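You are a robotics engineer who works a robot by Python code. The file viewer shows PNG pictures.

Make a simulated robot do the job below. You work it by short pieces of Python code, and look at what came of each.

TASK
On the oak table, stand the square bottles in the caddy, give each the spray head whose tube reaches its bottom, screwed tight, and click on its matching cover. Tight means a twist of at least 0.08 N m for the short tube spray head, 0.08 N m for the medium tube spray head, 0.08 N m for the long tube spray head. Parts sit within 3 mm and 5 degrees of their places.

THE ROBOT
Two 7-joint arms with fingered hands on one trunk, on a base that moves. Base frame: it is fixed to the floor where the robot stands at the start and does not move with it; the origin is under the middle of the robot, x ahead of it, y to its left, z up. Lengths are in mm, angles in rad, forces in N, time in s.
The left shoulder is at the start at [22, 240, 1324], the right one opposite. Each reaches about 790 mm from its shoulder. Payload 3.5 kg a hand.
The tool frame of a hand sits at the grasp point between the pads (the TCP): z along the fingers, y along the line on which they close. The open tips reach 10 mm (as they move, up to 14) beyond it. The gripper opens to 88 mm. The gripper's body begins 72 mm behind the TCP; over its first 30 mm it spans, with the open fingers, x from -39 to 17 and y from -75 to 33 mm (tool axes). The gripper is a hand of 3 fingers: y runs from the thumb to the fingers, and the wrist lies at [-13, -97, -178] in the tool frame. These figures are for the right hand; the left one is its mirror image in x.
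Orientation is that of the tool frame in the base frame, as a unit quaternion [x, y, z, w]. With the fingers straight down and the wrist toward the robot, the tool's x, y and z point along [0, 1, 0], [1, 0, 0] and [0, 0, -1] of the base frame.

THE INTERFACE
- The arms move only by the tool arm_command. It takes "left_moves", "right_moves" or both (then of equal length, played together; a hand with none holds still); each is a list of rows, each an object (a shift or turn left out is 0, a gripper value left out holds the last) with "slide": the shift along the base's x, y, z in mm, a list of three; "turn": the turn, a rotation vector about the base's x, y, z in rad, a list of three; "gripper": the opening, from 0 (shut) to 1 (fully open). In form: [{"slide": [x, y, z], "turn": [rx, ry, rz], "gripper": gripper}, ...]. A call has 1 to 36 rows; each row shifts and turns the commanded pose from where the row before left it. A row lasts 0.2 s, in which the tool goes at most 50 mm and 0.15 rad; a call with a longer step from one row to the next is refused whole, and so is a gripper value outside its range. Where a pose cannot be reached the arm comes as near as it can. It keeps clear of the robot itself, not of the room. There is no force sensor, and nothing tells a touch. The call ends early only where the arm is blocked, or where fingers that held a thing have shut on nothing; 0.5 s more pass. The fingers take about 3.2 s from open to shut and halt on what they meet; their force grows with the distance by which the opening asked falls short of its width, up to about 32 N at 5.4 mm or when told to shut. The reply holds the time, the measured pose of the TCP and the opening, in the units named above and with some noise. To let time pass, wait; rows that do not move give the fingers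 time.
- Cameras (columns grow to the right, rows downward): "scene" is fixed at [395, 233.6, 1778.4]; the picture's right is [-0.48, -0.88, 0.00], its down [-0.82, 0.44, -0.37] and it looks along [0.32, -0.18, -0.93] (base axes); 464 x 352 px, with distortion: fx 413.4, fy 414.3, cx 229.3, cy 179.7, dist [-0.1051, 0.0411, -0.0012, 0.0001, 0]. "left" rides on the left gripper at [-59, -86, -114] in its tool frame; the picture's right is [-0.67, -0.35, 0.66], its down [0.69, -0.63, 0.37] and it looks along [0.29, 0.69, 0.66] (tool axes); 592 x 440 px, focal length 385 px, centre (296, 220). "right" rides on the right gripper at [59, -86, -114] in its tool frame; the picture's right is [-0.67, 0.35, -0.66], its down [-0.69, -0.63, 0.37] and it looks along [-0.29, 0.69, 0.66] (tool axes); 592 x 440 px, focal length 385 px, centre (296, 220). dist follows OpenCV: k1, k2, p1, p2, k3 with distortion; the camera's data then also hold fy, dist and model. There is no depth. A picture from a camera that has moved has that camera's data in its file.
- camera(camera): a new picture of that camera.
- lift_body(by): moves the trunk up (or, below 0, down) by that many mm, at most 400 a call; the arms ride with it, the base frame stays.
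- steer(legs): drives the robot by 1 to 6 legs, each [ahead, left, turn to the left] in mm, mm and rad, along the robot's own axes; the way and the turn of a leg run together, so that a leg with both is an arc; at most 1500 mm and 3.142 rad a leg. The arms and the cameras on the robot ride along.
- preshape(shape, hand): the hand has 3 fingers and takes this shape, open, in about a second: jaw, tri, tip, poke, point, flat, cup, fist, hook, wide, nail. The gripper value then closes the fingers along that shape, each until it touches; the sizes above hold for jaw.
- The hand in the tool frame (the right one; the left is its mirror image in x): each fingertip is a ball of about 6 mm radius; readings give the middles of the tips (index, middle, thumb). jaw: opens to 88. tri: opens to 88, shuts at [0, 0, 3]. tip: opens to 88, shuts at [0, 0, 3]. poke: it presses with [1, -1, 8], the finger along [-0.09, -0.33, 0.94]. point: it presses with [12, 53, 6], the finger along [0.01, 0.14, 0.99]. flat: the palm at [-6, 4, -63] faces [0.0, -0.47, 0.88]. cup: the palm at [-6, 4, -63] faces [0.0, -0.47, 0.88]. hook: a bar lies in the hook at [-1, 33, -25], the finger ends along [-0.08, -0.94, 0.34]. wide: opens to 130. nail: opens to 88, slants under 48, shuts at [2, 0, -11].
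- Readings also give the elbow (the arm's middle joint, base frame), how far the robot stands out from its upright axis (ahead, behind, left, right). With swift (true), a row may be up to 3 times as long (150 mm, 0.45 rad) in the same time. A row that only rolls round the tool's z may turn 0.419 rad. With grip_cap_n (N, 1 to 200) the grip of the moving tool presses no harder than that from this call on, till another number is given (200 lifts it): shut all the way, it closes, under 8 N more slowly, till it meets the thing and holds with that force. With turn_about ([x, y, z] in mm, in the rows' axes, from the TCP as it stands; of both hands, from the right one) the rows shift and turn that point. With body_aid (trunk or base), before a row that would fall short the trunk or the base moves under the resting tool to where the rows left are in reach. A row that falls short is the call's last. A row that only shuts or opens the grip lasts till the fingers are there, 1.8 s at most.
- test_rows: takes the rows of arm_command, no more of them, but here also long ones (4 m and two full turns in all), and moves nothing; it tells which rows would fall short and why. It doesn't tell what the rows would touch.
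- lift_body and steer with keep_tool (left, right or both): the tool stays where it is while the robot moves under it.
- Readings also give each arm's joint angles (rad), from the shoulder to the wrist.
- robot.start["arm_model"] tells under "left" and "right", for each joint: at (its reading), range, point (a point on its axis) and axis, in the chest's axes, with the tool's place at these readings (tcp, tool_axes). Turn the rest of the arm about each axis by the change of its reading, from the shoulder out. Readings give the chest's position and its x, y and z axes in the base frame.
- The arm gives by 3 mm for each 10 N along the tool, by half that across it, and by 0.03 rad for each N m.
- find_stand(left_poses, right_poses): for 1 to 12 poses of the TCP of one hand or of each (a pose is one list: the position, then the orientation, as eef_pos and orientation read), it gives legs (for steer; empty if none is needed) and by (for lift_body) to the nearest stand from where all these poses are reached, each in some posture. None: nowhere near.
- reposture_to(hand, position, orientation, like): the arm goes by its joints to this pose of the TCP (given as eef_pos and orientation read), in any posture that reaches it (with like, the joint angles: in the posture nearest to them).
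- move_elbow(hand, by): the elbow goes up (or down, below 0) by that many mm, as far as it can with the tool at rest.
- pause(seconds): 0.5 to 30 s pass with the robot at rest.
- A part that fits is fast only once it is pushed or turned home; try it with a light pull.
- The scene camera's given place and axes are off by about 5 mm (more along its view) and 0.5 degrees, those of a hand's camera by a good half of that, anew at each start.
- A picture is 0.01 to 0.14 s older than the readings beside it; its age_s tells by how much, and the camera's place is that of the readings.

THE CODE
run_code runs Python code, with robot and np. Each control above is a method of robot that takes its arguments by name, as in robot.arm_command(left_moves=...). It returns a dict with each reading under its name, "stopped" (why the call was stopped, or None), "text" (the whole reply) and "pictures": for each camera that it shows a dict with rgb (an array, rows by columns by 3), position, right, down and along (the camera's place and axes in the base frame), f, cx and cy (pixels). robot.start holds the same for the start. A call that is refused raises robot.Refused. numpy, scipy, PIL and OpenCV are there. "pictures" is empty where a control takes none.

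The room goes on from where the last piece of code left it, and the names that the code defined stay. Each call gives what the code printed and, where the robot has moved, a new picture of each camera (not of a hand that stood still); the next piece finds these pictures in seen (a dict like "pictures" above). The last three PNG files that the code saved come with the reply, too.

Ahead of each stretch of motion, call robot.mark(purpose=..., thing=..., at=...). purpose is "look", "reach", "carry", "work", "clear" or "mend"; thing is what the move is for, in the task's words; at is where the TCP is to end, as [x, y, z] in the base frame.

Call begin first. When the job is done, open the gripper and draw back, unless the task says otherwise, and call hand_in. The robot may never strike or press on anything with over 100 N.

Request:
begin()

```text
The code runs in /workdir/runs/start0.
time: 0.0
left_eef_pos: [456.8, 328.1, 1149.3]
left_orientation: [0.707, 0.707, -0.001, 0.0]
left_gripper_width: 87.4
left_shape: jaw
left_fingertips: [[-3.8, 49.7, 1.6], [9.0, 50.0, 3.3], [-0.6, -49.2, 1.2]]
left_joint angles: [0.468, 1.066, -0.166, 2.07, 1.485, -1.848, 1.227]
left_elbow: [144.8, 490.1, 1207.1]
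right_eef_pos: [394.3, -91.4, 1047.5]
right_orientation: [0.707, 0.707, -0.001, 0.001]
right_gripper_width: 87.4
right_shape: jaw
right_fingertips: [[5.0, 49.0, 2.5], [-8.8, 49.7, 2.9], [0.2, -49.5, 1.3]]
right_joint angles: [0.215, -0.134, -0.353, 2.176, 0.494, -2.238, 1.059]
right_elbow: [98.4, -185.1, 1033.7]
trunk travel left (down, up): [-395.0, 59.0]
robot x, y, heading: [-3.4, -0.1, -0.0]
stands out: [520.0, 250.0, 570.0, 302.0]
chest position: [-25.6, 0.4, 1320.5]
chest axes: [[0.9999, 0.0, -0.0119], [0.0, 1.0, -0.0013], [0.0119, 0.0013, 0.9999]]
at 0 s; pictures: scene, right, left
```

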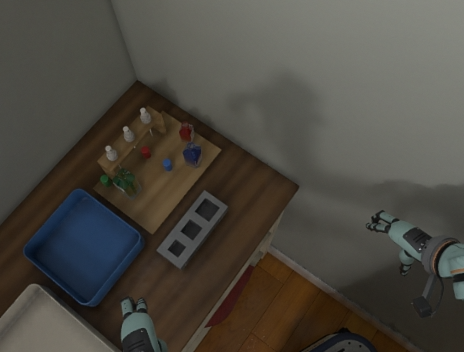

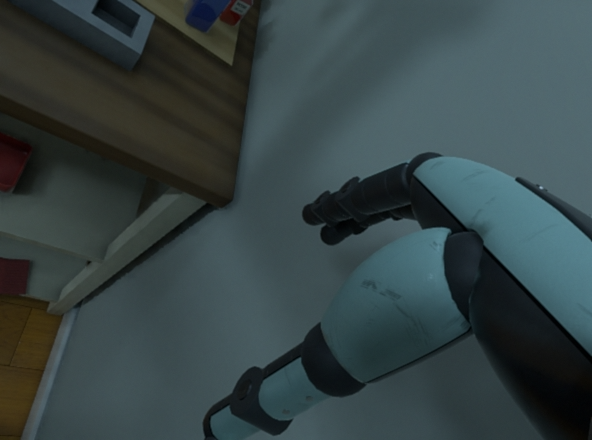

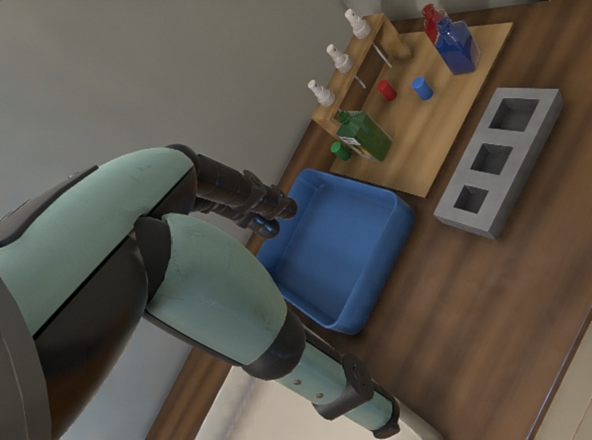

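```python
import numpy as np, cv2, json
from PIL import Image
S=robot.start
print(S.keys())
for k,v in S.items():
    if k not in('pictures','text'): print(k,v)
for c,p in S['pictures'].items():
    print(c,{k:(v if k!='rgb' else v.shape) for k,v in p.items()})
def crop(p,x0,y0,x1,y1,s,name,gain=1.0):
    im=np.clip(p['rgb'][y0:y1,x0:x1].astype(float)*gain,0,255).astype(np.uint8)
    im=cv2.resize(im,None,fx=s,fy=s,interpolation=cv2.INTER_CUBIC)
    Image.fromarray(im).save(name)
crop(S['pictures']['scene'],80,90,240,280,6,'a.png',1.6)
crop(S['pictures']['left'],290,0,592,250,4,'b.png',1.3)
```

```text
dict_keys(['stopped', 'text', 'time', 'left_eef_pos', 'left_orientation', 'left_gripper_width', 'left_shape', 'left_fingertips', 'left_joint angles', 'left_elbow', 'right_eef_pos', 'right_orientation', 'right_gripper_width', 'right_shape', 'right_fingertips', 'right_joint angles', 'right_elbow', 'trunk travel left (down, up)', 'robot x, y, heading', 'stands out', 'chest position', 'chest axes', 'pictures', 'arm_model'])
stopped None
time 0.0
left_eef_pos [456.8, 328.1, 1149.3]
left_orientation [0.707, 0.707, -0.001, 0.0]
left_gripper_width 87.4
left_shape jaw
left_fingertips [[-3.8, 49.7, 1.6], [9.0, 50.0, 3.3], [-0.6, -49.2, 1.2]]
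left_joint angles [0.468, 1.066, -0.166, 2.07, 1.485, -1.848, 1.227]
left_elbow [144.8, 490.1, 1207.1]
right_eef_pos [394.3, -91.4, 1047.5]
right_orientation [0.707, 0.707, -0.001, 0.001]
right_gripper_width 87.4
right_shape jaw
right_fingertips [[5.0, 49.0, 2.5], [-8.8, 49.7, 2.9], [0.2, -49.5, 1.3]]
right_joint angles [0.215, -0.134, -0.353, 2.176, 0.494, -2.238, 1.059]
right_elbow [98.4, -185.1, 1033.7]
trunk travel left (down, up) [-395.0, 59.0]
robot x, y, heading [-3.4, -0.1, -0.0]
stands out [520.0, 250.0, 570.0, 302.0]
chest position [-25.6, 0.4, 1320.5]
chest axes [[0.9999, 0.0, -0.0119], [0.0, 1.0, -0.0013], [0.0119, 0.0013, 0.9999]]
arm_model {'left': {'at': [0.46792, 1.06552, -0.16563, 2.07066, 1.48545, -1.84865, 1.22627], 'range': [[-1.15192, 2.96706], [-0.40143, 2.56563], [-2.56563, 2.56563], [0.03491, 2.51327], [-2.86234, 2.86234], [-2.86234, 2.86234], [-3.00197, 3.00197]], 'point': [[38.1, 171.3, 1.4], [47.1, 238.1, 3.5], [76.5, 315.1, -33.3], [172.1, 488.6, -111.0], [253.8, 452.6, -75.8], [382.3, 336.4, 12.4], [415.9, 336.5, -31.1]], 'axis': [[0.0004, -0.955, -0.2968], [0.8919, -0.1339, 0.432], [-0.3258, -0.8527, 0.4084], [0.1625, -0.476, -0.8643], [-0.6613, 0.5976, -0.4534], [-0.9506, -0.2929, -0.1027], [-0.6112, -0.0015, 0.7915]], 'slides': [False, False, False, False, False, False, False], 'tcp': [481.3, 324.0, -164.3], 'tool_axes': [[-0.0005, 1.0, 0.0015], [0.9999, 0.0005, 0.0118], [0.0118, 0.0015, -0.9999]]}, 'right': {'at': [0.21537, -0.13491, -0.35343, 2.17643, 0.49323, -2.23804, 1.05907], 'range': [[-1.15192, 2.96706], [-0.40143, 2.56563], [-2.56563, 2.56563], [0.03491, 2.51327], [-2.86234, 2.86234], [-2.86234, 2.86234], [-3.00197, 3.00197]], 'point': [[38.1, -174.7, 1.0], [42.4, -242.0, 1.3], [60.0, -229.1, -86.4], [126.7, -187.6, -284.1], [202.3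, -154.9, -234.9], [322.1, -106.6, -89.7], [355.8, -106.5, -133.2]], 'axis': [[-0.0004, -0.9557, 0.2943], [-0.9766, -0.0629, -0.2056], [0.1952, 0.142, -0.9704], [0.4226, -0.9051, -0.0475], [0.6165, 0.2487, 0.7471], [0.9031, -0.4244, 0.0656], [0.6116, 0.0006, -0.7912]], 'slides': [False, False, False, False, False, False, False], 'tcp': [421.2, -93.7, -266.3], 'tool_axes': [[0.0003, 1.0, 0.001], [0.9999, -0.0003, 0.0123], [0.0123, 0.001, -0.9999]]}}
scene {'position': array([ 395. ,  233.6, 1778.4]), 'right': array([-0.4767, -0.879 ,  0.    ]), 'down': array([-0.8171,  0.4431, -0.3689]), 'along': array([ 0.3242, -0.1758, -0.9295]), 'f': 413.4, 'cx': 229.3, 'cy': 179.7, 'fy': 414.3, 'dist': array([-1.051e-01,  4.110e-02, -1.200e-03,  1.000e-04,  0.000e+00]), 'model': 'radial', 'age_s': 0.094, 'rgb': (352, 464, 3)}
right {'position': array([ 309.5,  -33.9, 1161.8]), 'right': array([ 0.3492, -0.6692,  0.6559]), 'down': array([-0.6302, -0.6858, -0.3641]), 'along': array([ 0.6935, -0.2862, -0.6612]), 'f': 384.6, 'cx': 296.0, 'cy': 220.0, 'age_s': 0.098, 'rgb': (440, 592, 3)}
left {'position': array([ 369.7,  268.4, 1263.8]), 'right': array([-0.349 , -0.6698, -0.6554]), 'down': array([-0.6297,  0.6856, -0.3653]), 'along': array([ 0.694 ,  0.2853, -0.6611]), 'f': 384.6, 'cx': 296.0, 'cy': 220.0, 'age_s': 0.108, 'rgb': (440, 592, 3)}
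at 0 s; pictures: a.png, b.png
```

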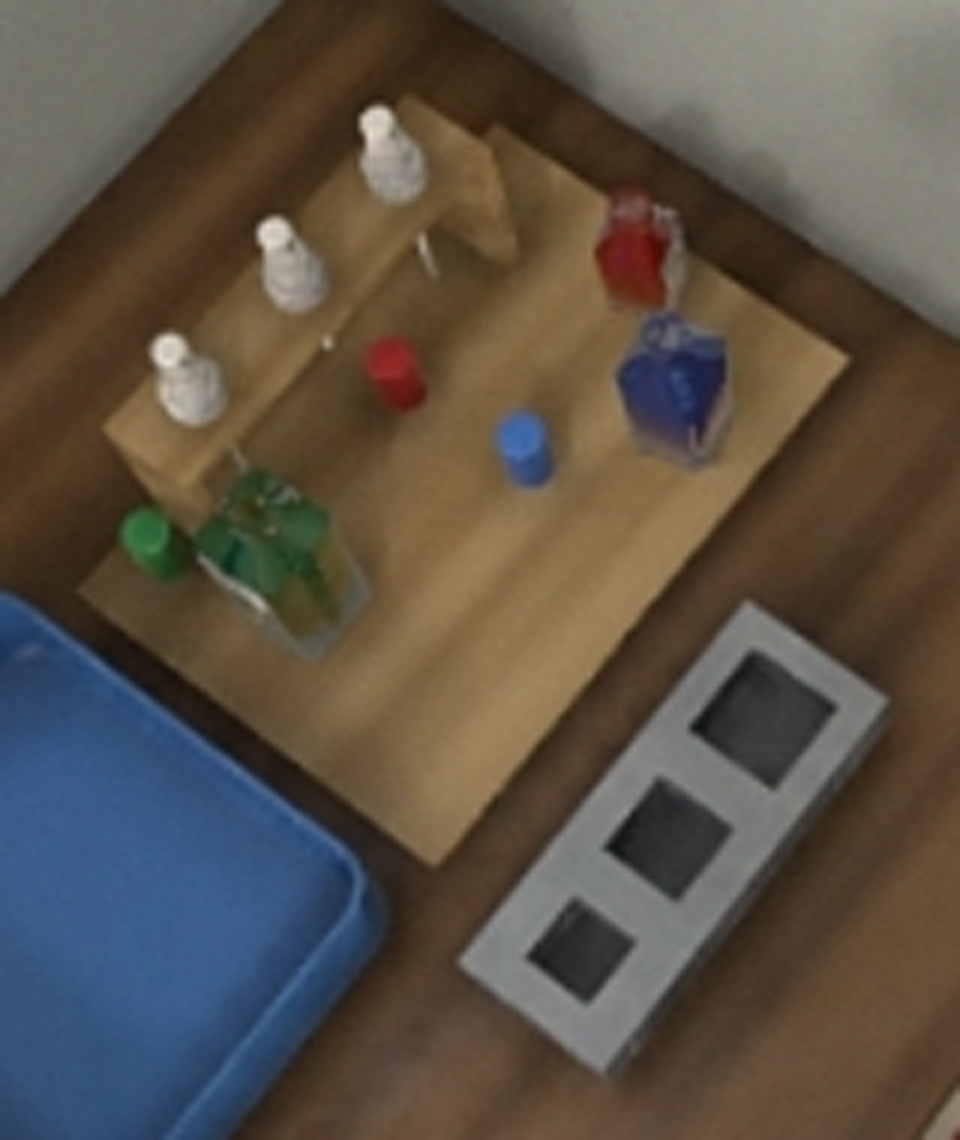

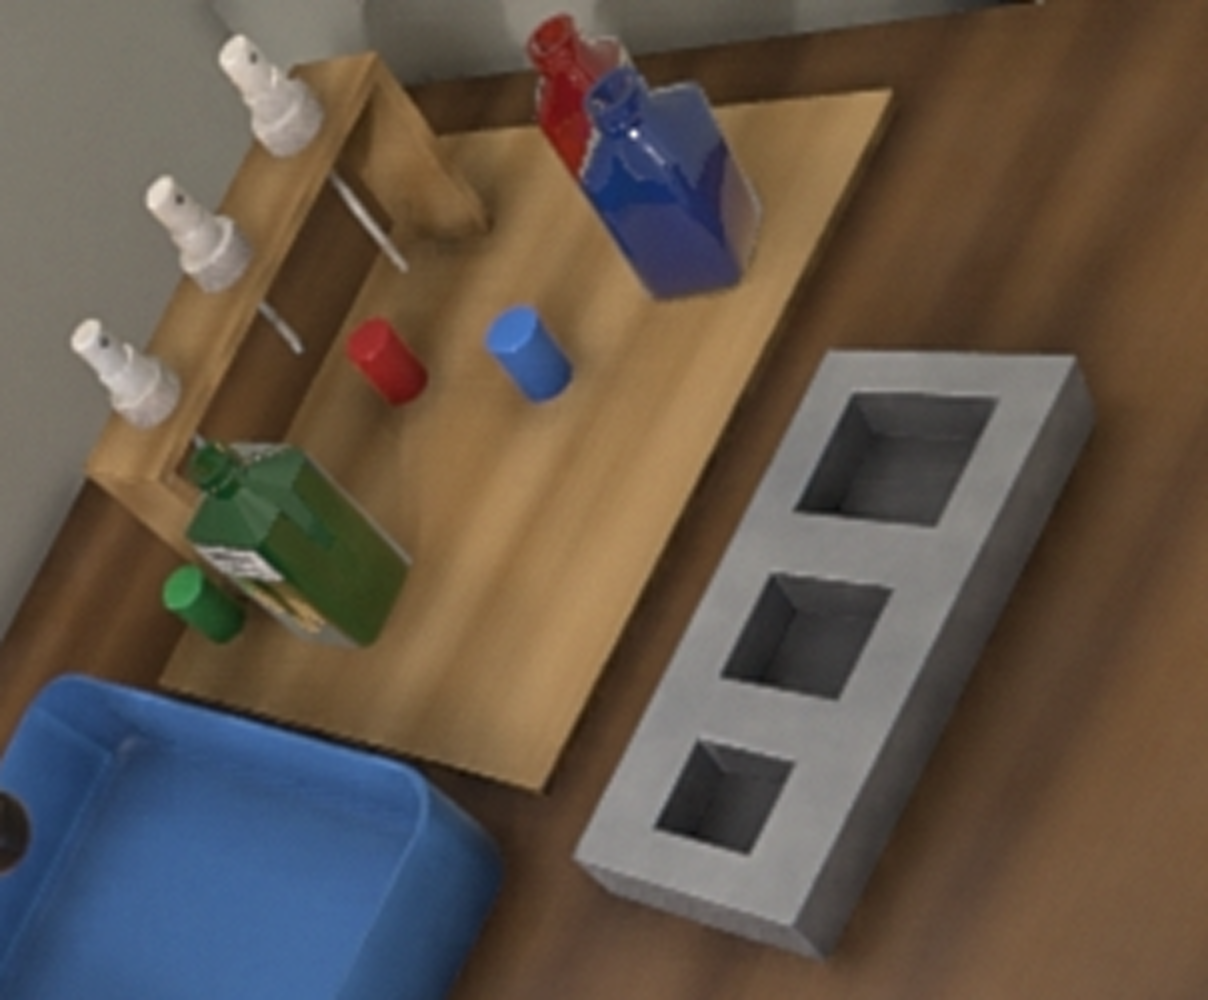

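```python
import time
from scipy.spatial.transform import Rotation as Rot
from scipy.optimize import least_squares
np.set_printoptions(precision=2,suppress=True,linewidth=160)
def snap(c,n=6):
    ps=[robot.camera(camera=c) for _ in range(n)]
    p=dict(ps[-1]['pictures'][c])
    p['rgb']=np.mean([q['pictures'][c]['rgb'].astype(float) for q in ps],0)
    for k in('position','right','down','along'):
        p[k]=np.mean([q['pictures'][c][k] for q in ps],0)
    p['r']=ps[-1]
    return p
def ray(p,uv):
    u,v=uv
    K=np.array([[p['f'],0,p['cx']],[0,p.get('fy',p['f']),p['cy']],[0,0,1.]])
    d=p.get('dist',np.zeros(5))
    x,y=cv2.undistortPoints(np.array([[[u,v]]],float),K,np.array(d,float))[0,0]
    r=x*p['right']+y*p['down']+p['along']
    return np.array(p['position'],float),r/np.linalg.norm(r)
def proj(p,X):
    X=np.atleast_2d(np.array(X,float))-p['position']
    x=X@p['right']/(X@p['along']);y=X@p['down']/(X@p['along'])
    if 'dist' in p:
        k1,k2,p1,p2,k3=p['dist'];r2=x*x+y*y;f=1+k1*r2+k2*r2*r2+k3*r2**3
        x,y=x*f+2*p1*x*y+p2*(r2+2*x*x),y*f+p1*(r2+2*y*y)+2*p2*x*y
    return np.stack([p['f']*x+p['cx'],p.get('fy',p['f'])*y+p['cy']],-1)
def onz(p,uv,z):
    o,r=ray(p,uv);return o+r*(z-o[2])/r[2]
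def tri(*obs):
    A=np.zeros((3,3));b=np.zeros(3)
    for p,uv in obs:
        o,r=ray(p,uv);M=np.eye(3)-np.outer(r,r);A+=M;b+=M@o
    X=np.linalg.solve(A,b)
    return X,[np.round(proj(p,X)[0]-uv,1) for p,uv in obs]
t=time.time()
sc0=snap('scene',12);l0=snap('left',12);r0=snap('right',12)
print(time.time()-t, l0['r'].keys(), l0['r']['text'])
print(l0['position'],S['pictures']['left']['position'])
def U(x0,y0,s): return lambda x,y:np.array([x0+(x+.5)/s-.5,y0+(y+.5)/s-.5])
a=U(80,90,6);b=U(290,0,4)
pts={'cad FL':((459,962),(575,858)),'cad NL':((606,1075),(793,925)),'cad NR':((889,701),(1074,356)),'cad FR':((749,600),(829,351)),
'mat NL':((435,867),(544,791)),'mat NR':((850,357),(893,90)),'mat FL':((78,592),(160,683)),
'red cov':((390,357),(371,340)),'blue cov':((521,432),(513,329)),'green cov':((146,529),(186,587)),
'h1':((169,350),(88,334)),'h2':((274,232),(163,191)),'h3':((377,120),(236,48)),
'green neck':((258,490),(211,463)),'blue neck':((661,331),(613,91)),'red neck':((630,205),(551,35)),
'rack FL':((104,430),(88,468)),'rack NR':((487,145),(377,54))}
for k,(p,q) in pts.items(): print(k,*tri((sc0,a(*p)),(l0,b(*q))))
crop(sc0,80,90,240,280,6,'a.png',1.6)
crop(l0,290,0,592,250,4,'b.png',1.3)
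crop(r0,0,0,300,230,4,'c.png',2.0)
```

```text
12.360234498977661 dict_keys(['stopped', 'text', 'taken', 'pictures']) taken
[ 369.7  268.4 1263.8] [ 369.7  268.4 1263.8]
cad FL [653.1  286.78 828.46] [array([ 0.4, -0.1]), array([-0.6,  0.5])]
cad NL [585.53 256.08 834.75] [array([ 0.2, -0. ]), array([-0.3,  0.2])]
cad NR [666.64  89.82 829.48] [array([0.3, 0.1]), array([-0.7,  0.3])]
cad FR [732.73 119.19 827.12] [array([0.3, 0. ]), array([-0.5,  0.3])]
mat NL [700.98 280.14 799.3 ] [array([ 0.5, -0.2]), array([-0.8,  0.6])]
mat NR [820.83  25.27 801.52] [array([0.5, 0.1]), array([-1. ,  0.5])]
mat FL [880.37 364.77 803.47] [array([ 0.5, -0.3]), array([-0.6,  0.7])]
red cov [900.7  202.77 833.12] [array([ 0.7, -0.2]), array([-1. ,  0.8])]
blue cov [842.02 168.9  833.91] [array([ 0.6, -0.1]), array([-0.9,  0.7])]
green cov [877.93 325.01 833.09] [array([ 0.6, -0.3]), array([-0.7,  0.7])]
h1 [882.57 278.44 947.55] [array([ 0.9, -0.3]), array([-1. ,  1.1])]
h2 [910.07 223.63 946.51] [array([ 1. , -0.3]), array([-1.2,  1.1])]
h3 [935.52 168.84 947.41] [array([ 1. , -0.2]), array([-1.3,  1.1])]
green neck [838.65 276.96 898.66] [array([-0.7,  0.3]), array([ 0.9, -0.8])]
blue neck [828.32 103.65 889.38] [array([ 1., -0.]), array([-1.8,  1.2])]
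red neck [893.96  87.75 875.15] [array([ 0.7, -0. ]), array([-1.1,  0.8])]
rack FL [888.59 316.11 903.66] [array([ 1. , -0.4]), array([-1.2,  1.2])]
rack NR [932.77 130.74 901.29] [array([ 0.8, -0.1]), array([-1.2,  1. ])]
at 0 s; pictures: a.png, b.png, c.png
```

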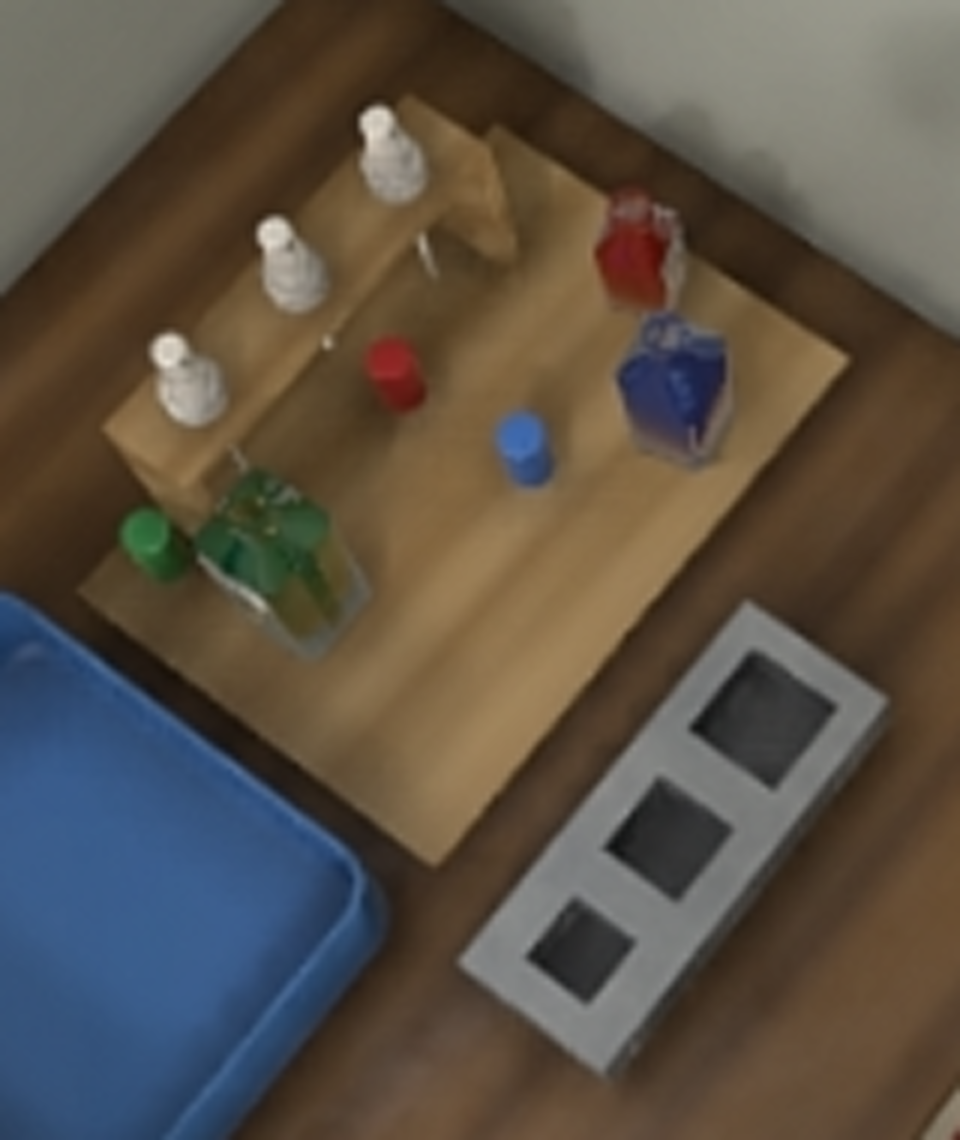

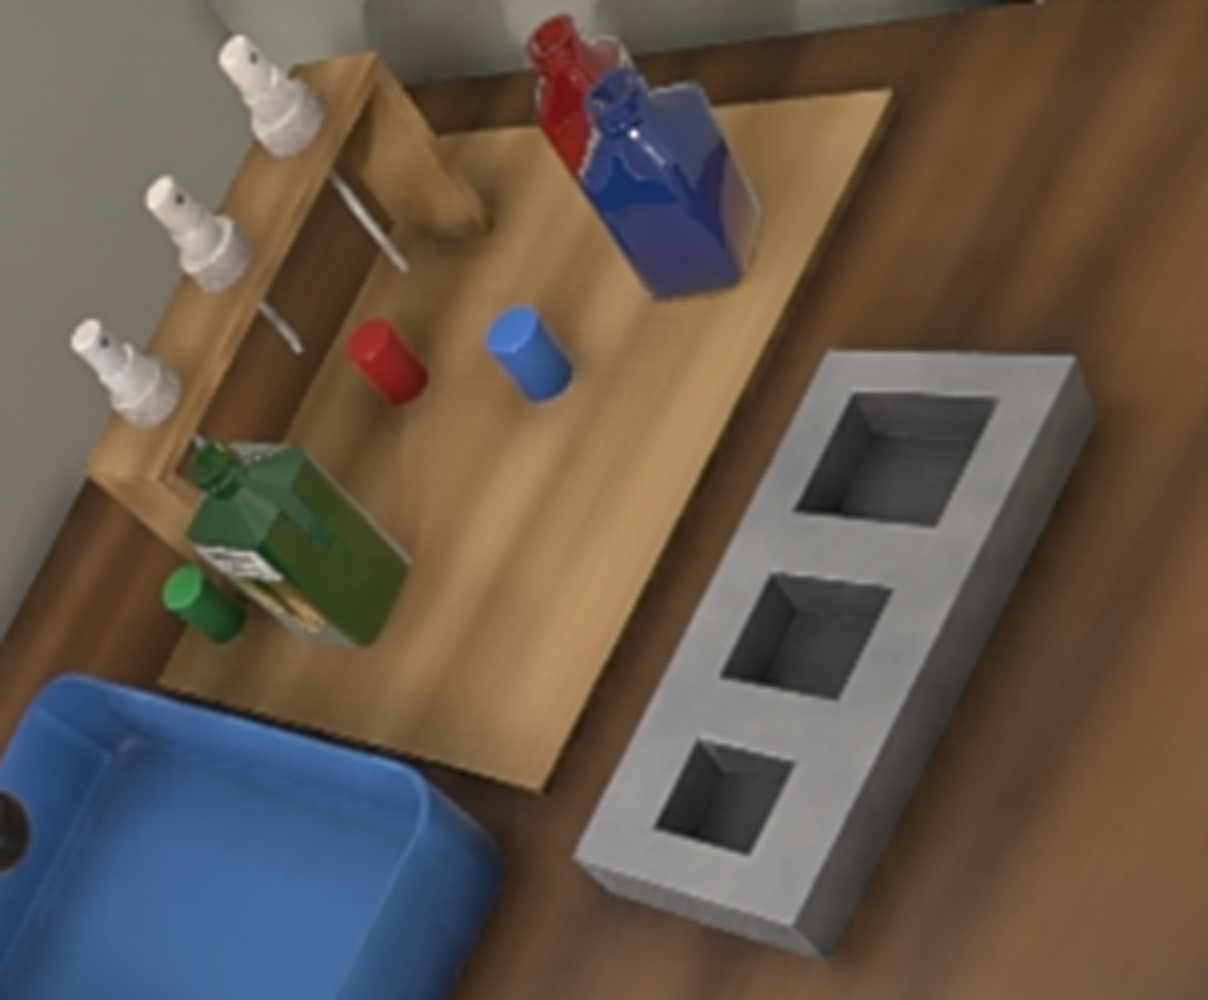

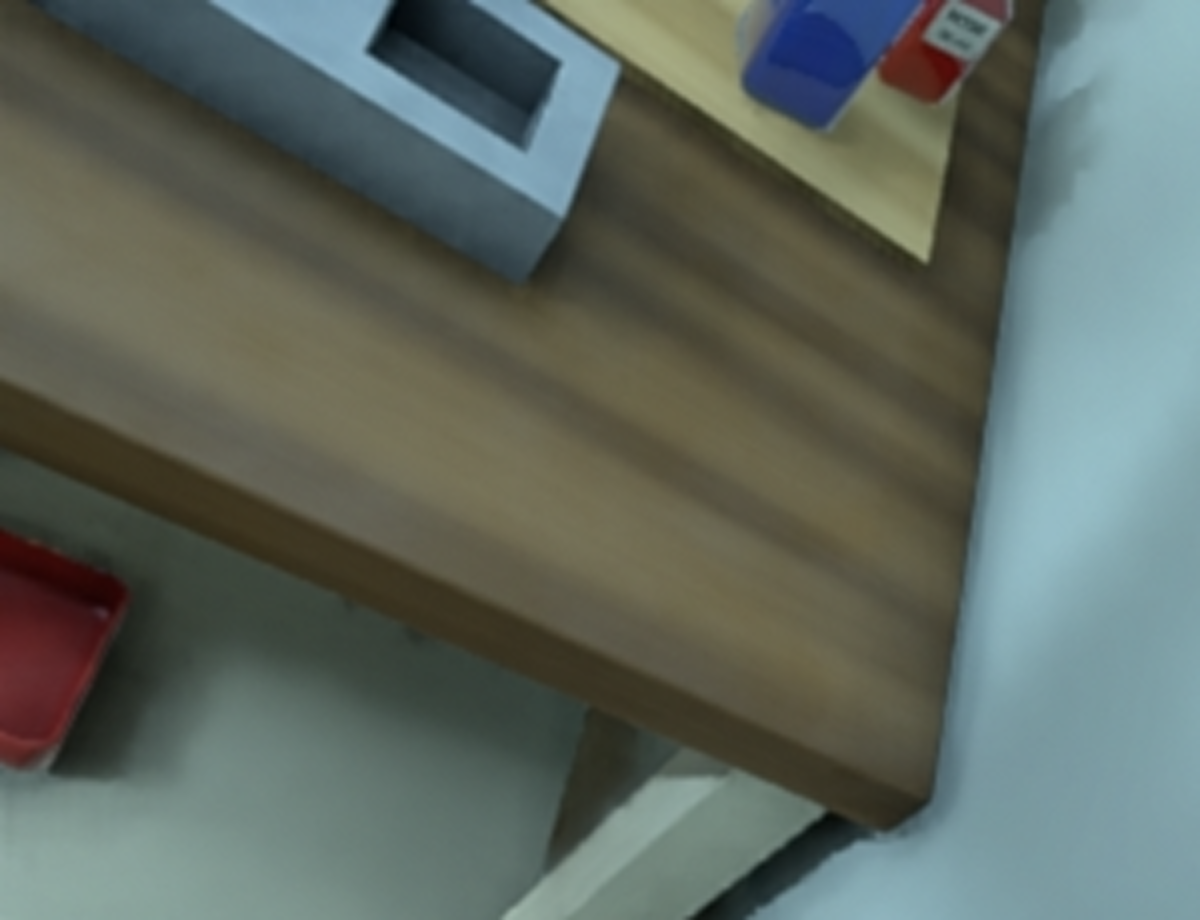

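```python
c=U(0,0,4)
print('cadNR',tri((sc0,a(889,701)),(l0,b(1074,356)),(r0,c(563,217))))
print('cadFR',tri((sc0,a(749,600)),(l0,b(829,351)),(r0,c(620,68))))
print('matNR',tri((sc0,a(850,357)),(l0,b(893,90)),(r0,c(929,264))))
print('cadNR lr',tri((l0,b(1074,356)),(r0,c(563,217))))
print('cadFR lr',tri((l0,b(829,351)),(r0,c(620,68))))
print('matNR lr',tri((l0,b(893,90)),(r0,c(929,264))))
print('table NR',tri((sc0,np.array([299,187])),(r0,c(932,797))))
for uv in [(299,187),(137,80),(186,345),(0,227)]: print(onz(sc0,uv,796))
for uv in [(270,254),(400,340)]: print('floor',onz(sc0,uv,0))
crop(sc0,0,0,464,352,3,'a.png',1.6)
# top-down ortho
def ortho(p,z,xr,yr,s,name,gain=1.5):
    xs=np.arange(xr[1],xr[0],-1/s);ys=np.arange(yr[1],yr[0],-1/s)
    X,Y=np.meshgrid(xs,ys,indexing='ij')
    uv=proj(p,np.stack([X.ravel(),Y.ravel(),np.full(X.size,z)],-1)).reshape(*X.shape,2).astype(np.float32)
    im=cv2.remap(p['rgb'].astype(np.float32),uv[...,0],uv[...,1],cv2.INTER_CUBIC)
    im=np.clip(im*gain,0,255).astype(np.uint8)
    if name: Image.fromarray(im).save(name)
    return im
ortho(sc0,798,(300,1100),(-200,700),1.2,'b.png')
print([m for m in dir(robot) if not m.startswith('_')])
```

```text
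cadNR (array([667.93,  88.85, 827.02]), [array([ 0.4, -0.2]), array([-0.4,  0.4]), array([-0.6, -0.3])])
cadFR (array([733.33, 118.79, 826.48]), [array([ 0.3, -0.2]), array([-0.5,  0.2]), array([-0.5, -0.1])])
matNR (array([821.31,  24.79, 801.32]), [array([ 0.5, -0.1]), array([-0.9,  0.2]), array([-0.6, -0.1])])
cadNR lr (array([667.97,  88.26, 827.15]), [array([-0.1, -0. ]), array([-0.1,  0. ])])
cadFR lr (array([733.1 , 118.32, 826.77]), [array([-0.1, -0.2]), array([-0.2,  0.1])])
matNR lr (array([820.15,  24.19, 802.22]), [array([-0.1, -0.3]), array([-0.3,  0.1])])
table NR (array([635.79, -99.98, 796.38]), [array([ 0.4, -0.3]), array([-1. , -0.4])])
[635.47 -98.68 796.  ]
[1132.4   133.99  796.  ]
[433.96 322.95 796.  ]
[900.33 617.3  796.  ]
floor [626.7  -92.95   0.  ]
floor [  54.74 -382.96    0.  ]
['Refused', 'start']
at 0 s; pictures: a.png, b.png
```

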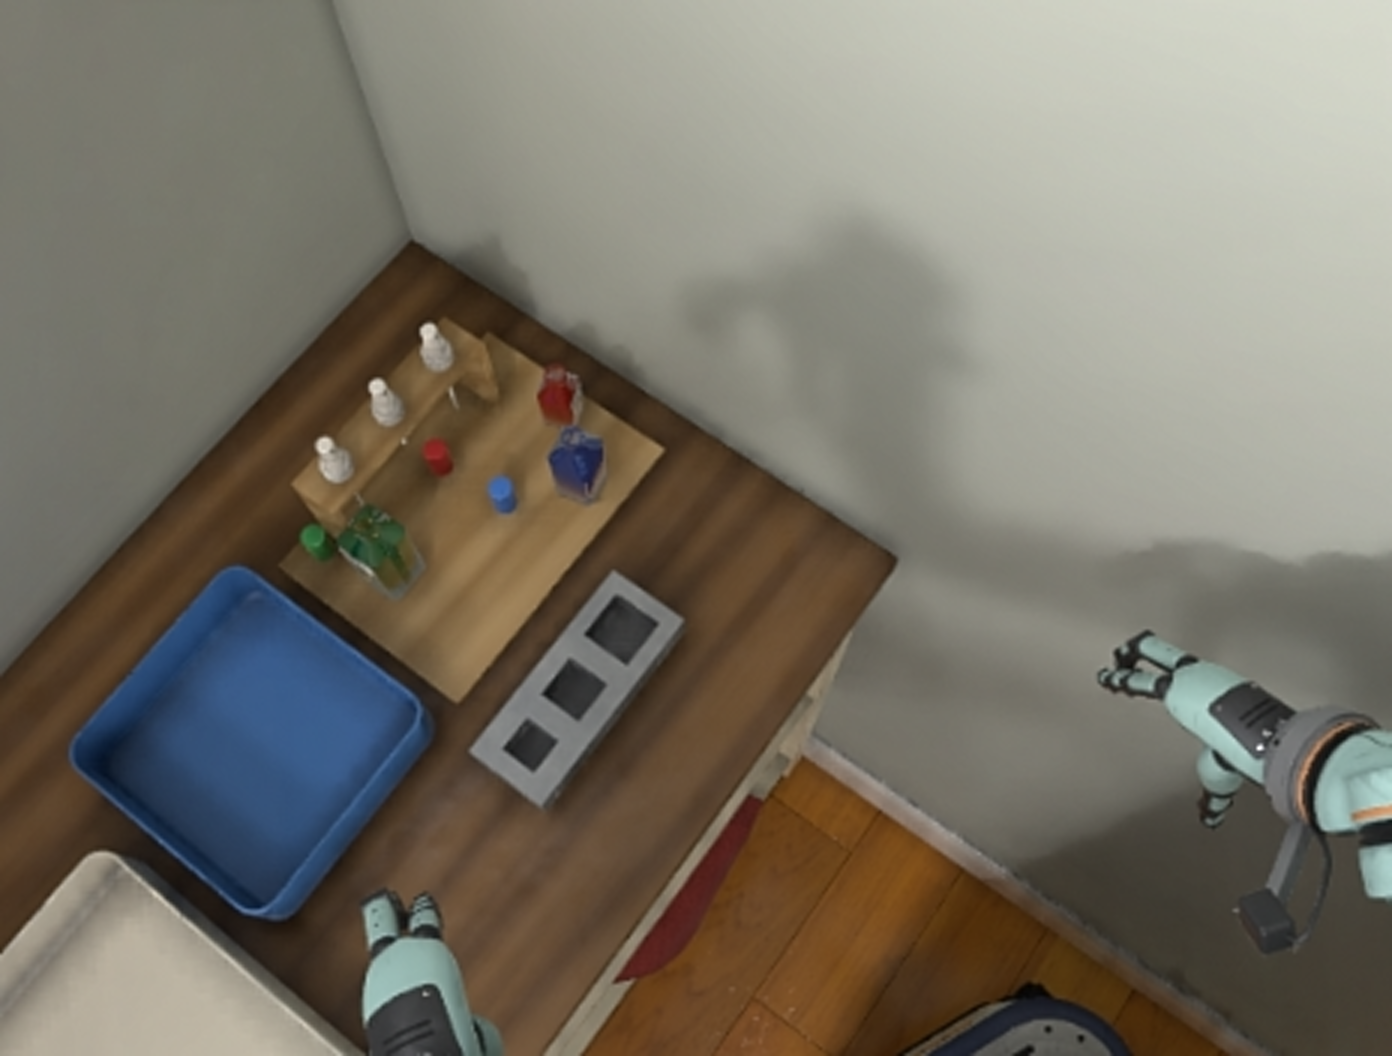

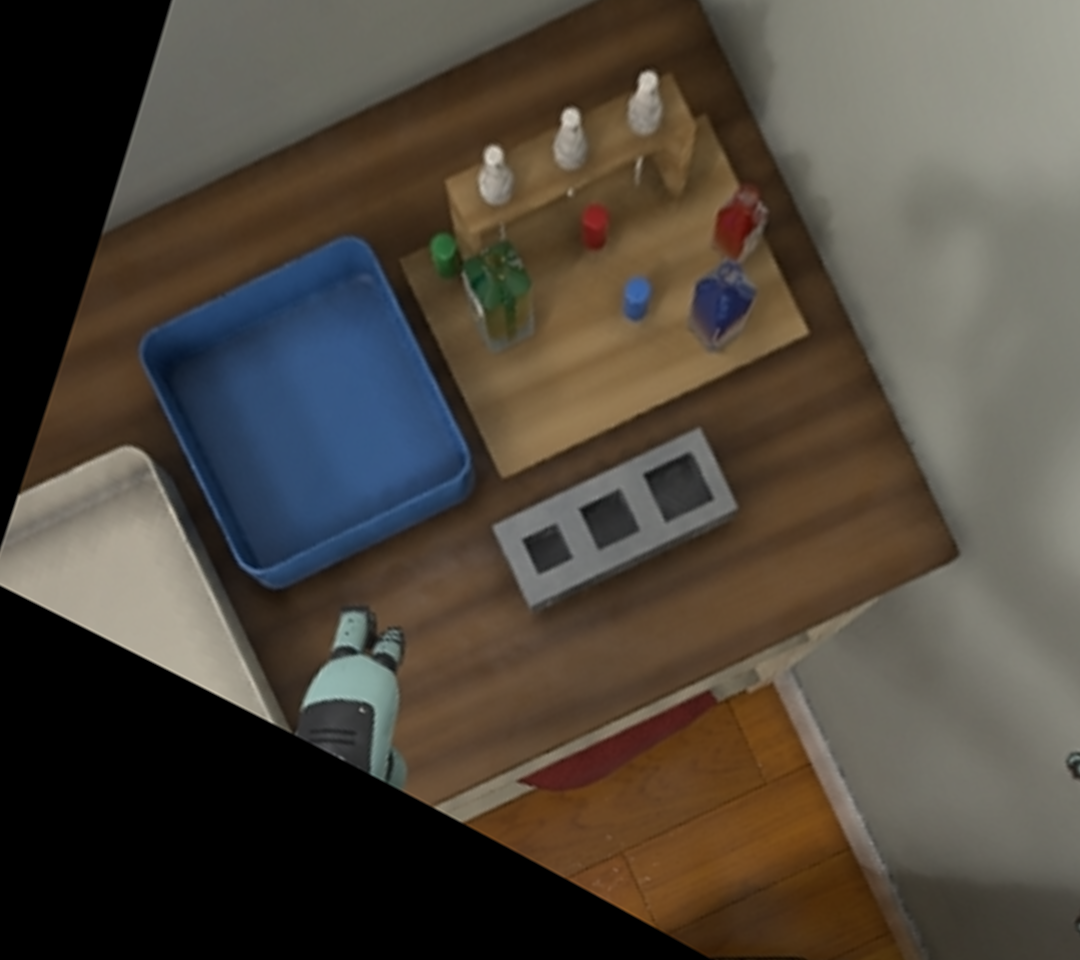

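```python
TH=np.radians(25.3);O=np.array([635.5,-99,0]);eu=np.array([np.cos(TH),np.sin(TH),0]);ev=np.array([-np.sin(TH),np.cos(TH),0]);ez=np.array([0,0,1.])
def T(u,v,z): return O+u*eu+v*ev+z*ez
def toT(X): d=np.array(X)-O; return np.stack([d@eu,d@ev,d@ez],-1)
R0=np.array([[0,1,0],[1,0,0],[0,0,-1.]]).T
def Rz(d): return Rot.from_euler('z',d,degrees=True).as_matrix()
def ori(yaw,pitch=0,roll=0):
    # yaw: heading of tool y (base deg); pitch>0: fingers point forward; roll>0: about heading axis
    return Rz(yaw)@Rot.from_euler('x',roll,degrees=True).as_matrix()@Rot.from_euler('y',-pitch,degrees=True).as_matrix()@R0
def pose(p,R): return list(map(float,p))+list(map(float,Rot.from_matrix(R).as_quat()))
P=[pose([935,169,915],ori(0)),pose([935,169,1030],ori(0)),pose([894,88,860],ori(-30)),pose([878,325,820],ori(0,0,-20)),pose([900,203,820],ori(20,35)),pose([640,245,880],ori(30)),pose([640,245,880],ori(-100)),pose([685,135,880],ori(30)),pose([685,135,880],ori(-100))]
print(robot.find_stand(left_poses=P))
print(robot.find_stand(left_poses=P[:5]))
for z in(100,200,300):
    print(z,[onz(sc0,np.array(uv)/3,z) for uv in [(905,1050),(960,1012),(1030,990),(1090,1012),(1128,1050)]])
# pockets
pk={'S':[(654,827),(750,855),(796,761),(698,739)],'M':[(721,678),(839,701),(893,589),(775,571)],'L':[(793,511),(938,527),(998,396),(857,392)]}
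for k,v in pk.items():
    Q=np.array([onz(l0,b(*q),827) for q in v]);print(k,Q.mean(0),toT(Q))
```

```text
{'stopped': None, 'text': 'legs: [[150.0, 150.0, 0.0], [0.0, 0.0, -1.047]]\nby: -100.0', 'legs': [[150.0, 150.0, 0.0], [0.0, 0.0, -1.047]], 'by': -100.0, 'pictures': {}}
{'stopped': None, 'text': 'legs: [[225.0, 75.0, 0.0], [0.0, 0.0, -1.047]]\nby: -100.0', 'legs': [[225.0, 75.0, 0.0], [0.0, 0.0, -1.047]], 'by': -100.0, 'pictures': {}}
100 [array([233.49,   6.42, 100.  ]), array([238.39, -79.97, 100.  ]), array([ 216.47, -174.34,  100.  ]), array([ 154.6 , -227.71,  100.  ]), array([  91.01, -244.57,  100.  ])]
200 [array([243.12,  19.96, 200.  ]), array([247.72, -61.28, 200.  ]), array([ 227.11, -150.04,  200.  ]), array([ 168.93, -200.23,  200.  ]), array([ 109.12, -216.08,  200.  ])]
300 [array([252.74,  33.49, 300.  ]), array([257.05, -42.6 , 300.  ]), array([ 237.74, -125.73,  300.  ]), array([ 183.25, -172.74,  300.  ]), array([ 127.24, -187.59,  300.  ])]
S [635.66 241.85 827.  ] [[161.5  323.38 827.  ]
 [130.11 323.84 827.  ]
 [130.21 292.59 827.  ]
 [161.4  292.54 827.  ]]
M [658.64 191.59 827.  ] [[163.6  271.54 827.  ]
 [126.58 271.77 827.  ]
 [126.9  234.43 827.  ]
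 [163.34 233.57 827.  ]]
L [684.81 135.78 827.  ] [[166.96 212.6  827.  ]
 [123.01 213.16 827.  ]
 [124.23 169.28 827.  ]
 [165.45 169.72 827.  ]]
at 0 s; pictures: scene
```

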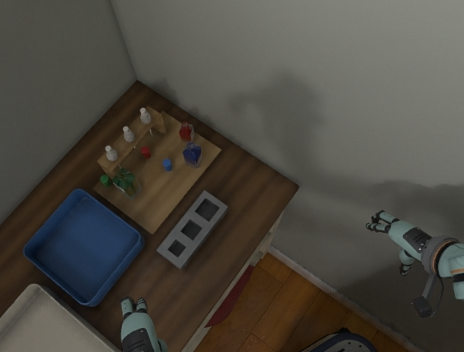

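```python
for x in (600,650,700,750,800,850,900):
    r=robot.test_rows(left_moves=[{'slide':[x-456.8,240-328.1,915-1149.3]}])
    print(x,r['text'])
    print('   ',robot.find_stand(left_poses=[pose([x,240,915],ori(0))])['text'].replace('\n',' '))
```

```text
600 every row is in reach
left fingertips at the last pose, as now bent (base frame): [[647.0, 233.0, 914.0], [648.0, 247.0, 913.0], [548.0, 238.0, 915.0]]
    legs: [[75.0, 0.0, 0.0]] by: 0.0
650 every row is in reach
left fingertips at the last pose, as now bent (base frame): [[697.0, 233.0, 914.0], [698.0, 247.0, 913.0], [598.0, 238.0, 915.0]]
    legs: [[75.0, 0.0, 0.0]] by: -100.0
700 left hand would fall short: row 1 (row 1: the arm is stretched; short by 32.0 mm and 0.0 rad; the last pose is in reach with the trunk moved by -150.0 mm; with body_aid the robot looks for a place from which the rows are in reach)
left fingertips at the last pose, as now bent (base frame): [[747.0, 233.0, 914.0], [748.0, 247.0, 913.0], [648.0, 238.0, 915.0]]
    legs: [[75.0, 0.0, 0.0]] by: -200.0
750 left hand would fall short: row 1 (row 1: the arm is stretched; short by 82.0 mm and 0.0 rad; the last pose is in reach with the trunk moved by -250.0 mm; with body_aid the robot looks for a place from which the rows are in reach)
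left fingertips at the last pose, as now bent (base frame): [[797.0, 233.0, 914.0], [798.0, 247.0, 913.0], [698.0, 238.0, 915.0]]
    legs: [[75.0, 0.0, 0.0]] by: -300.0
800 left hand would fall short: row 1 (row 1: the arm is stretched; short by 130.0 mm and 0.0 rad; the last pose is in reach with the trunk moved by -300.0 mm; with body_aid the robot looks for a place from which the rows are in reach)
left fingertips at the last pose, as now bent (base frame): [[847.0, 233.0, 914.0], [848.0, 247.0, 913.0], [748.0, 238.0, 915.0]]
    legs: [[150.0, 75.0, 0.0]] by: -300.0
850 left hand would fall short: row 1 (row 1: the arm is stretched; short by 179.0 mm and 0.0 rad; no clear posture reaches the last pose from here; it does with the base 100.0 mm ahead and 0.0 to the left and the trunk moved by -300.0; with body_aid the robot looks for a place from which the rows are in reach)
left fingertips at the last pose, as now bent (base frame): [[897.0, 233.0, 914.0], [898.0, 247.0, 913.0], [798.0, 238.0, 915.0]]
    legs: [[150.0, 75.0, 0.0], [0.0, 0.0, -0.262]] by: -200.0
900 left hand would fall short: row 1 (row 1: the arm is stretched; short by 227.0 mm and 0.0 rad; no clear posture reaches the last pose from here; it does with the base 200.0 mm ahead and 0.0 to the left and the trunk moved by -150.0; with body_aid the robot looks for a place from which the rows are in reach)
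left fingertips at the last pose, as now bent (base frame): [[947.0, 233.0, 914.0], [948.0, 247.0, 913.0], [848.0, 238.0, 915.0]]
    legs: [[150.0, 75.0, 0.0], [0.0, 0.0, -0.524]] by: -200.0
at 0 s; pictures: scene
```

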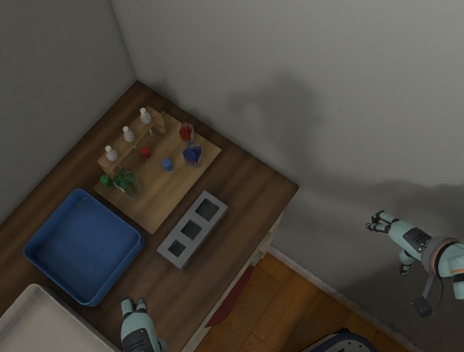

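```python
import re
for z in (915,820):
  for x in range(690,920,10):
    r=robot.test_rows(left_moves=[{'slide':[x-456.8,240-328.1,z-1149.3]}])
    print(z,x,r['text'].split('rad;')[-1].split('; with body')[0][:150])
```

```text
915 690  the last pose is in reach with the trunk moved by -150.0 mm
915 700  the last pose is in reach with the trunk moved by -150.0 mm
915 710  the last pose is in reach with the trunk moved by -200.0 mm
915 720  the last pose is in reach with the trunk moved by -200.0 mm
915 730  the last pose is in reach with the trunk moved by -200.0 mm
915 740  the last pose is in reach with the trunk moved by -250.0 mm
915 750  the last pose is in reach with the trunk moved by -250.0 mm
915 760  the last pose is in reach with the trunk moved by -300.0 mm
915 770  the last pose is in reach with the trunk moved by -300.0 mm
915 780  the last pose is in reach with the trunk moved by -350.0 mm
915 790  the last pose is in reach with the trunk moved by -250.0 mm
915 800  the last pose is in reach with the trunk moved by -300.0 mm
915 810  the last pose is in reach with the trunk moved by -300.0 mm
915 820  the last pose is in reach with the trunk moved by -350.0 mm
915 830  the last pose is in reach with the trunk moved by -350.0 mm
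915 840  no clear posture reaches the last pose from here; it does with the base 100.0 mm ahead and 0.0 to the left and the trunk moved by -300.0
915 850  no clear posture reaches the last pose from here; it does with the base 100.0 mm ahead and 0.0 to the left and the trunk moved by -300.0
915 860  no clear posture reaches the last pose from here; it does with the base 100.0 mm ahead and 0.0 to the left and the trunk moved by -300.0
915 870  no clear posture reaches the last pose from here; it does with the base 100.0 mm ahead and 0.0 to the left and the trunk moved by -300.0
915 880  no clear posture reaches the last pose from here; it does with the base 200.0 mm ahead and 0.0 to the left and the trunk moved by -150.0
915 890  no clear posture reaches the last pose from here; it does with the base 200.0 mm ahead and 0.0 to the left and the trunk moved by -150.0
915 900  no clear posture reaches the last pose from here; it does with the base 200.0 mm ahead and 0.0 to the left and the trunk moved by -150.0
915 910  no clear posture reaches the last pose from here; it does with the base 200.0 mm ahead and 0.0 to the left and the trunk moved by -300.0
820 690  the last pose is in reach with the trunk moved by -200.0 mm
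820 700  the last pose is in reach with the trunk moved by -200.0 mm
820 710  the last pose is in reach with the trunk moved by -200.0 mm
820 720  the last pose is in reach with the trunk moved by -250.0 mm
820 730  the last pose is in reach with the trunk moved by -250.0 mm
820 740  the last pose is in reach with the trunk moved by -250.0 mm
820 750  the last pose is in reach with the trunk moved by -250.0 mm
820 760  the last pose is in reach with the trunk moved by -300.0 mm
820 770  the last pose is in reach with the trunk moved by -300.0 mm
820 780  the last pose is in reach with the trunk moved by -300.0 mm
820 790  the last pose is in reach with the trunk moved by -350.0 mm
820 800  the last pose is in reach with the trunk moved by -350.0 mm
820 810  the last pose is in reach with the trunk moved by -300.0 mm
820 820  the last pose is in reach with the trunk moved by -300.0 mm
820 830  the last pose is in reach with the trunk moved by -350.0 mm
820 840  the last pose is in reach with the trunk moved by -350.0 mm
820 850  no clear posture reaches the last pose from here; it does with the base 100.0 mm ahead and 0.0 to the left and the trunk moved by -300.0
820 860  no clear posture reaches the last pose from here; it does with the base 100.0 mm ahead and 0.0 to the left and the trunk moved by -300.0
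820 870  no clear posture reaches the last pose from here; it does with the base 100.0 mm ahead and 0.0 to the left and the trunk moved by -300.0
820 880  no clear posture reaches the last pose from here; it does with the base 100.0 mm ahead and 0.0 to the left and the trunk moved by -300.0
820 890  no clear posture reaches the last pose from here; it does with the base 200.0 mm ahead and 0.0 to the left and the trunk moved by -300.0
820 900  no clear posture reaches the last pose from here; it does with the base 200.0 mm ahead and 0.0 to the left and the trunk moved by -300.0
820 910  no clear posture reaches the last pose from here; it does with the base 200.0 mm ahead and 0.0 to the left and the trunk moved by -300.0
at 0 s; pictures: scene
```

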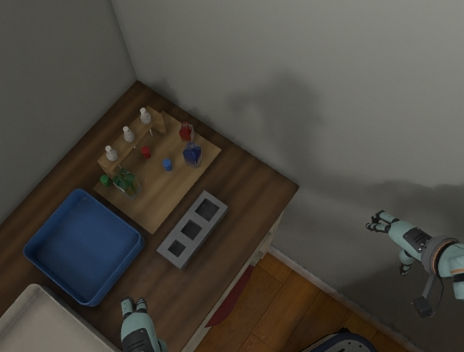

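```python
THd=np.degrees(TH)
def oT(yaw,pitch=0,roll=0): return ori(yaw+THd,pitch,roll)
def rows_from(p0,Ra,seq):
    rows=[]
    for p,R in seq:
        rows.append({'slide':list(map(float,np.array(p)-p0)),'turn':list(map(float,Rot.from_matrix(R@Ra.T).as_rotvec()))});p0=np.array(p);Ra=R
    return rows
def virt(bu,bv,phi,seq):
    B=T(bu,bv,0);Rb=Rz(phi+THd)
    return [(Rb.T@(np.array(p)-B),Rb.T@R) for p,R in seq]
pL0=np.array(S['left_eef_pos']);RL0=Rot.from_quat(S['left_orientation']).as_matrix()
def vt(base,seq):
    r=robot.test_rows(left_moves=rows_from(pL0,RL0,virt(*base,seq)))
    return r['text'].split('\n')[0][:170]
t=time.time()
for base in [(-320,370,-55)]:
    print(base)
    print(' h3',vt(base,[(T(385,114,1030),oT(-35)),(T(385,114,910),oT(-35))]))
    print(' red',vt(base,[(T(313,58,1000),oT(-45)),(T(313,58,850),oT(-45))]))
    print(' blue',vt(base,[(T(261,101,1000),oT(-70)),(T(261,101,850),oT(-70))]))
    print(' green',vt(base,[(T(340,257,1000),oT(-100)),(T(340,257,860),oT(-100))]))
    print(' gcov',vt(base,[(T(400,280,1000),oT(0,0,-20)),(T(400,280,820),oT(0,0,-20))]))
    print(' rcov',vt(base,[(T(300,160,1000),oT(-90,0,40)),(T(369,160,820),oT(-90,0,40))]))
    for v in (308,253,191):
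        print(' ccw',v,vt(base,[(T(145,v,1000),oT(-40)),(T(145,v,885),oT(-40))]+[(T(145,v,885),oT(-40+10*i)) for i in range(1,20)]))
        print(' cw ',v,vt(base,[(T(145,v,1000),oT(-40)),(T(145,v,885),oT(-40))]+[(T(145,v,885),oT(-40-10*i)) for i in range(1,25)]))
print(time.time()-t)
print(oT(0,0,-20)[:,2]@ev, oT(-90,0,40)[:,2]@eu)
```

```text
(-320, 370, -55)
 h3 every row is in reach
 red every row is in reach
 blue every row is in reach
 green every row is in reach
 gcov every row is in reach
 rcov every row is in reach
 ccw 308 left hand would fall short: row 15, 16, 17, 18, 19, 20, 21 (row 15: the arm would meet the robot's body; short by 0.0 mm and 0.192 rad; another posture of the arm reaches
 cw  308 every row is in reach
 ccw 253 left hand would fall short: row 14, 15, 16, 17, 18, 19, 20, 21 (row 14: the arm would meet the robot's body; short by 0.0 mm and 0.14 rad; another posture of the arm reac
 cw  253 every row is in reach
 ccw 191 left hand would fall short: row 14, 15, 16, 17, 18, 19, 20, 21 (row 14: the arm would meet the robot's body; short by 0.0 mm and 0.157 rad; another posture of the arm rea
 cw  191 every row is in reach
6.650936841964722
-0.3420201433256686 0.6427876096865394
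at 0 s; pictures: scene
```

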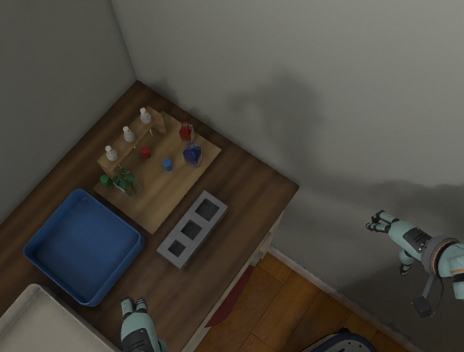

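```python
AM=S['arm_model']
def fk(h,q):
    m=AM[h];R=np.eye(3);t=np.zeros(3);pts=[];axs=[]
    for i in range(7):
        p=np.array(m['point'][i]);ax=np.array(m['axis'][i]);ax=ax/np.linalg.norm(ax)
        pts.append(R@p+t);axs.append(R@ax)
        Ri=cv2.Rodrigues(ax*(q[i]-m['at'][i]))[0]
        t=R@(p-Ri@p)+t;R=R@Ri
    return R@np.array(m['tcp'])+t,R@np.array(m['tool_axes']).T,np.array(pts),np.array(axs)
CH0=np.array(S['chest position'])-np.array([-3.4,0,0]);CR0=np.array(S['chest axes']).T
def fkw(h,q,base):
    B=T(base[0],base[1],0);Rb=Rz(base[2]+THd);p,R,pts,axs=fk(h,q)
    M=Rb@CR0;o=B+Rb@CH0
    return M@p+o,M@R,pts@M.T+o,axs@M.T
def ik_step(h,q,base,p,R,it=6):
    q=np.array(q,float)
    for _ in range(it):
        p1,R1,pts,axs=fkw(h,q,base)
        e=np.r_[(p-p1)/300,Rot.from_matrix(R@R1.T).as_rotvec()]
        J=np.r_[np.cross(axs,p1-pts).T/300,axs.T]
        q+=J.T@np.linalg.solve(J@J.T+1e-4*np.eye(6),e)
    return q
def orth(M):
    u,s,vt_=np.linalg.svd(M);return u@vt_
CAM={}
for h,pp in(('left',l0),('right',r0)):
    Rt=Rot.from_quat(S[h+'_orientation']).as_matrix()
    CAM[h]=(Rt.T@(pp['position']-S[h+'_eef_pos']),orth(Rt.T@np.array([pp['right'],pp['down'],pp['along']]).T))
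print(CAM)
def vcam(h,p,R):
    o,M=CAM[h];M=R@M
    return {'position':p+R@o,'right':M[:,0],'down':M[:,1],'along':M[:,2],'f':384.6,'cx':296,'cy':220}
b0=(*toT([-3.4,0,0])[:2],-THd);b1=(-320,380,-55)
poly=np.array([(295,200),(420,145),(700,200),(700,600),(150,600),(195,420),(315,300)],np.float32)
tg=np.array([T(110,330,827),T(110,170,827),T(145,308,1020),T(145,191,1020),T(385,81,950),T(400,290,800),T(313,50,850)])
hp=np.array([(5,49,2,10),(0,-50,1,10),(0,40,-60,25),(-10,-20,-100,40),(59,-86,-114,28)])
qR0=np.array(S['right_joint angles'])
def resid(q,verbose=False):
    out=[];info={}
    for bi,base in enumerate((b0,b1)):
        p,R,pts,_=fkw('right',q,base)
        P=np.r_[hp[:,:3]@R.T+p,pts[[3,5]]];rad=np.r_[hp[:,3],55,55];Pt=toT(P)
        wall=Pt[:,1]+5-rad
        out+=list(np.minimum(wall-75,0)/5);info['wall%d'%bi]=wall
    out+=list(np.minimum(Pt[:,2]-rad-850,0)/5)
    for v in(191,308): out+=list(np.minimum(np.hypot(Pt[:,0]-145,Pt[:,1]-v)-rad-185,0)/5)
    out+=list(np.minimum(np.hypot(Pt[:,0]-b1[0],Pt[:,1]-b1[1])-rad-np.r_[[210]*5,160,200],0)/5)
    cm=vcam('right',p,R);uv=proj(cm,tg)
    out+=list(np.minimum(uv-20,0).ravel()/10)+list(np.minimum(np.array([572,420])-uv,0).ravel()/10)
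    out+=[max(0,cv2.pointPolygonTest(poly,tuple(map(float,w)),True)+10)/10 for w in uv]
    out+=list((q-qR0)*1.0)+[(cm['position'][2]-950)/50,(np.linalg.norm(cm['position']-T(145,250,880))-250)/100]
    if verbose: print(info,'\n',Pt,'\n',uv,'\n',q,toT(p),np.linalg.norm(cm['position']-T(145,250,880)))
    return np.array(out)
rng=np.array(AM['right']['range'])
best=[]
for s in range(8):
    rs=np.random.RandomState(s)
    r=least_squares(resid,np.clip(qR0+rs.randn(7)*0.4*(s>0),rng[:,0]+.16,rng[:,1]-.16),bounds=(rng[:,0]+.15,rng[:,1]-.15),max_nfev=150)
    best.append((r.cost,r.x));print(round(r.cost,2),r.x)
qR1=min(best,key=lambda x:x[0])[1];resid(qR1,True);
```

```text
{'left': (array([ -59.86,  -87.26, -114.29]), array([[-0.67,  0.69,  0.29],
       [-0.35, -0.63,  0.69],
       [ 0.66,  0.37,  0.66]])), 'right': (array([  57.18,  -84.8 , -114.46]), array([[-0.67, -0.68, -0.28],
       [ 0.35, -0.63,  0.69],
       [-0.65,  0.37,  0.66]]))}
8336.42 [ 1.14 -0.25 -1.57  0.81  0.8  -1.23  2.55]
4.74 [-0.16  0.02 -0.53  1.82  1.12 -0.99  0.67]
4.77 [-0.18 -0.   -0.52  1.83  1.11 -1.02  0.67]
329.23 [ 1.04 -0.08 -0.97  1.63 -0.9  -2.64  1.03]
12253.72 [ 1.05 -0.25 -1.57  0.7  -0.11 -1.11  2.35]
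32141.3 [ 0.88 -0.25 -1.3   0.81  0.23 -1.81  2.46]
635.21 [-0.31 -0.24 -0.54  1.98 -0.3  -2.63  1.9 ]
12253.71 [ 1.05 -0.25 -1.57  0.7  -0.11 -1.11  2.35]
{'wall0': array([306.6 , 322.33, 234.77, 190.76, 226.96, 106.93, 117.93]), 'wall1': array([160.91, 222.84, 105.07,  97.16, 156.05, 206.6 ,  73.92])} 
 [[ -47.47  165.91  945.28]
 [-124.29  227.84  954.77]
 [ -90.59  125.07  965.84]
 [-161.56  132.16  980.41]
 [-194.94  179.05 1057.87]
 [-518.64  256.6  1020.17]
 [-263.84  123.92 1018.52]] 
 [[155.34 302.26]
 [293.39 216.24]
 [ 15.81 113.98]
 [149.27  33.08]
 [244.9   19.41]
 [178.52 177.15]
 [311.57  85.05]] 
 [-0.16  0.02 -0.53  1.82  1.12 -0.99  0.67] [-87.22 194.92 948.25] 389.68371178770417
at 0 s; pictures: none, as the robot has not moved
```

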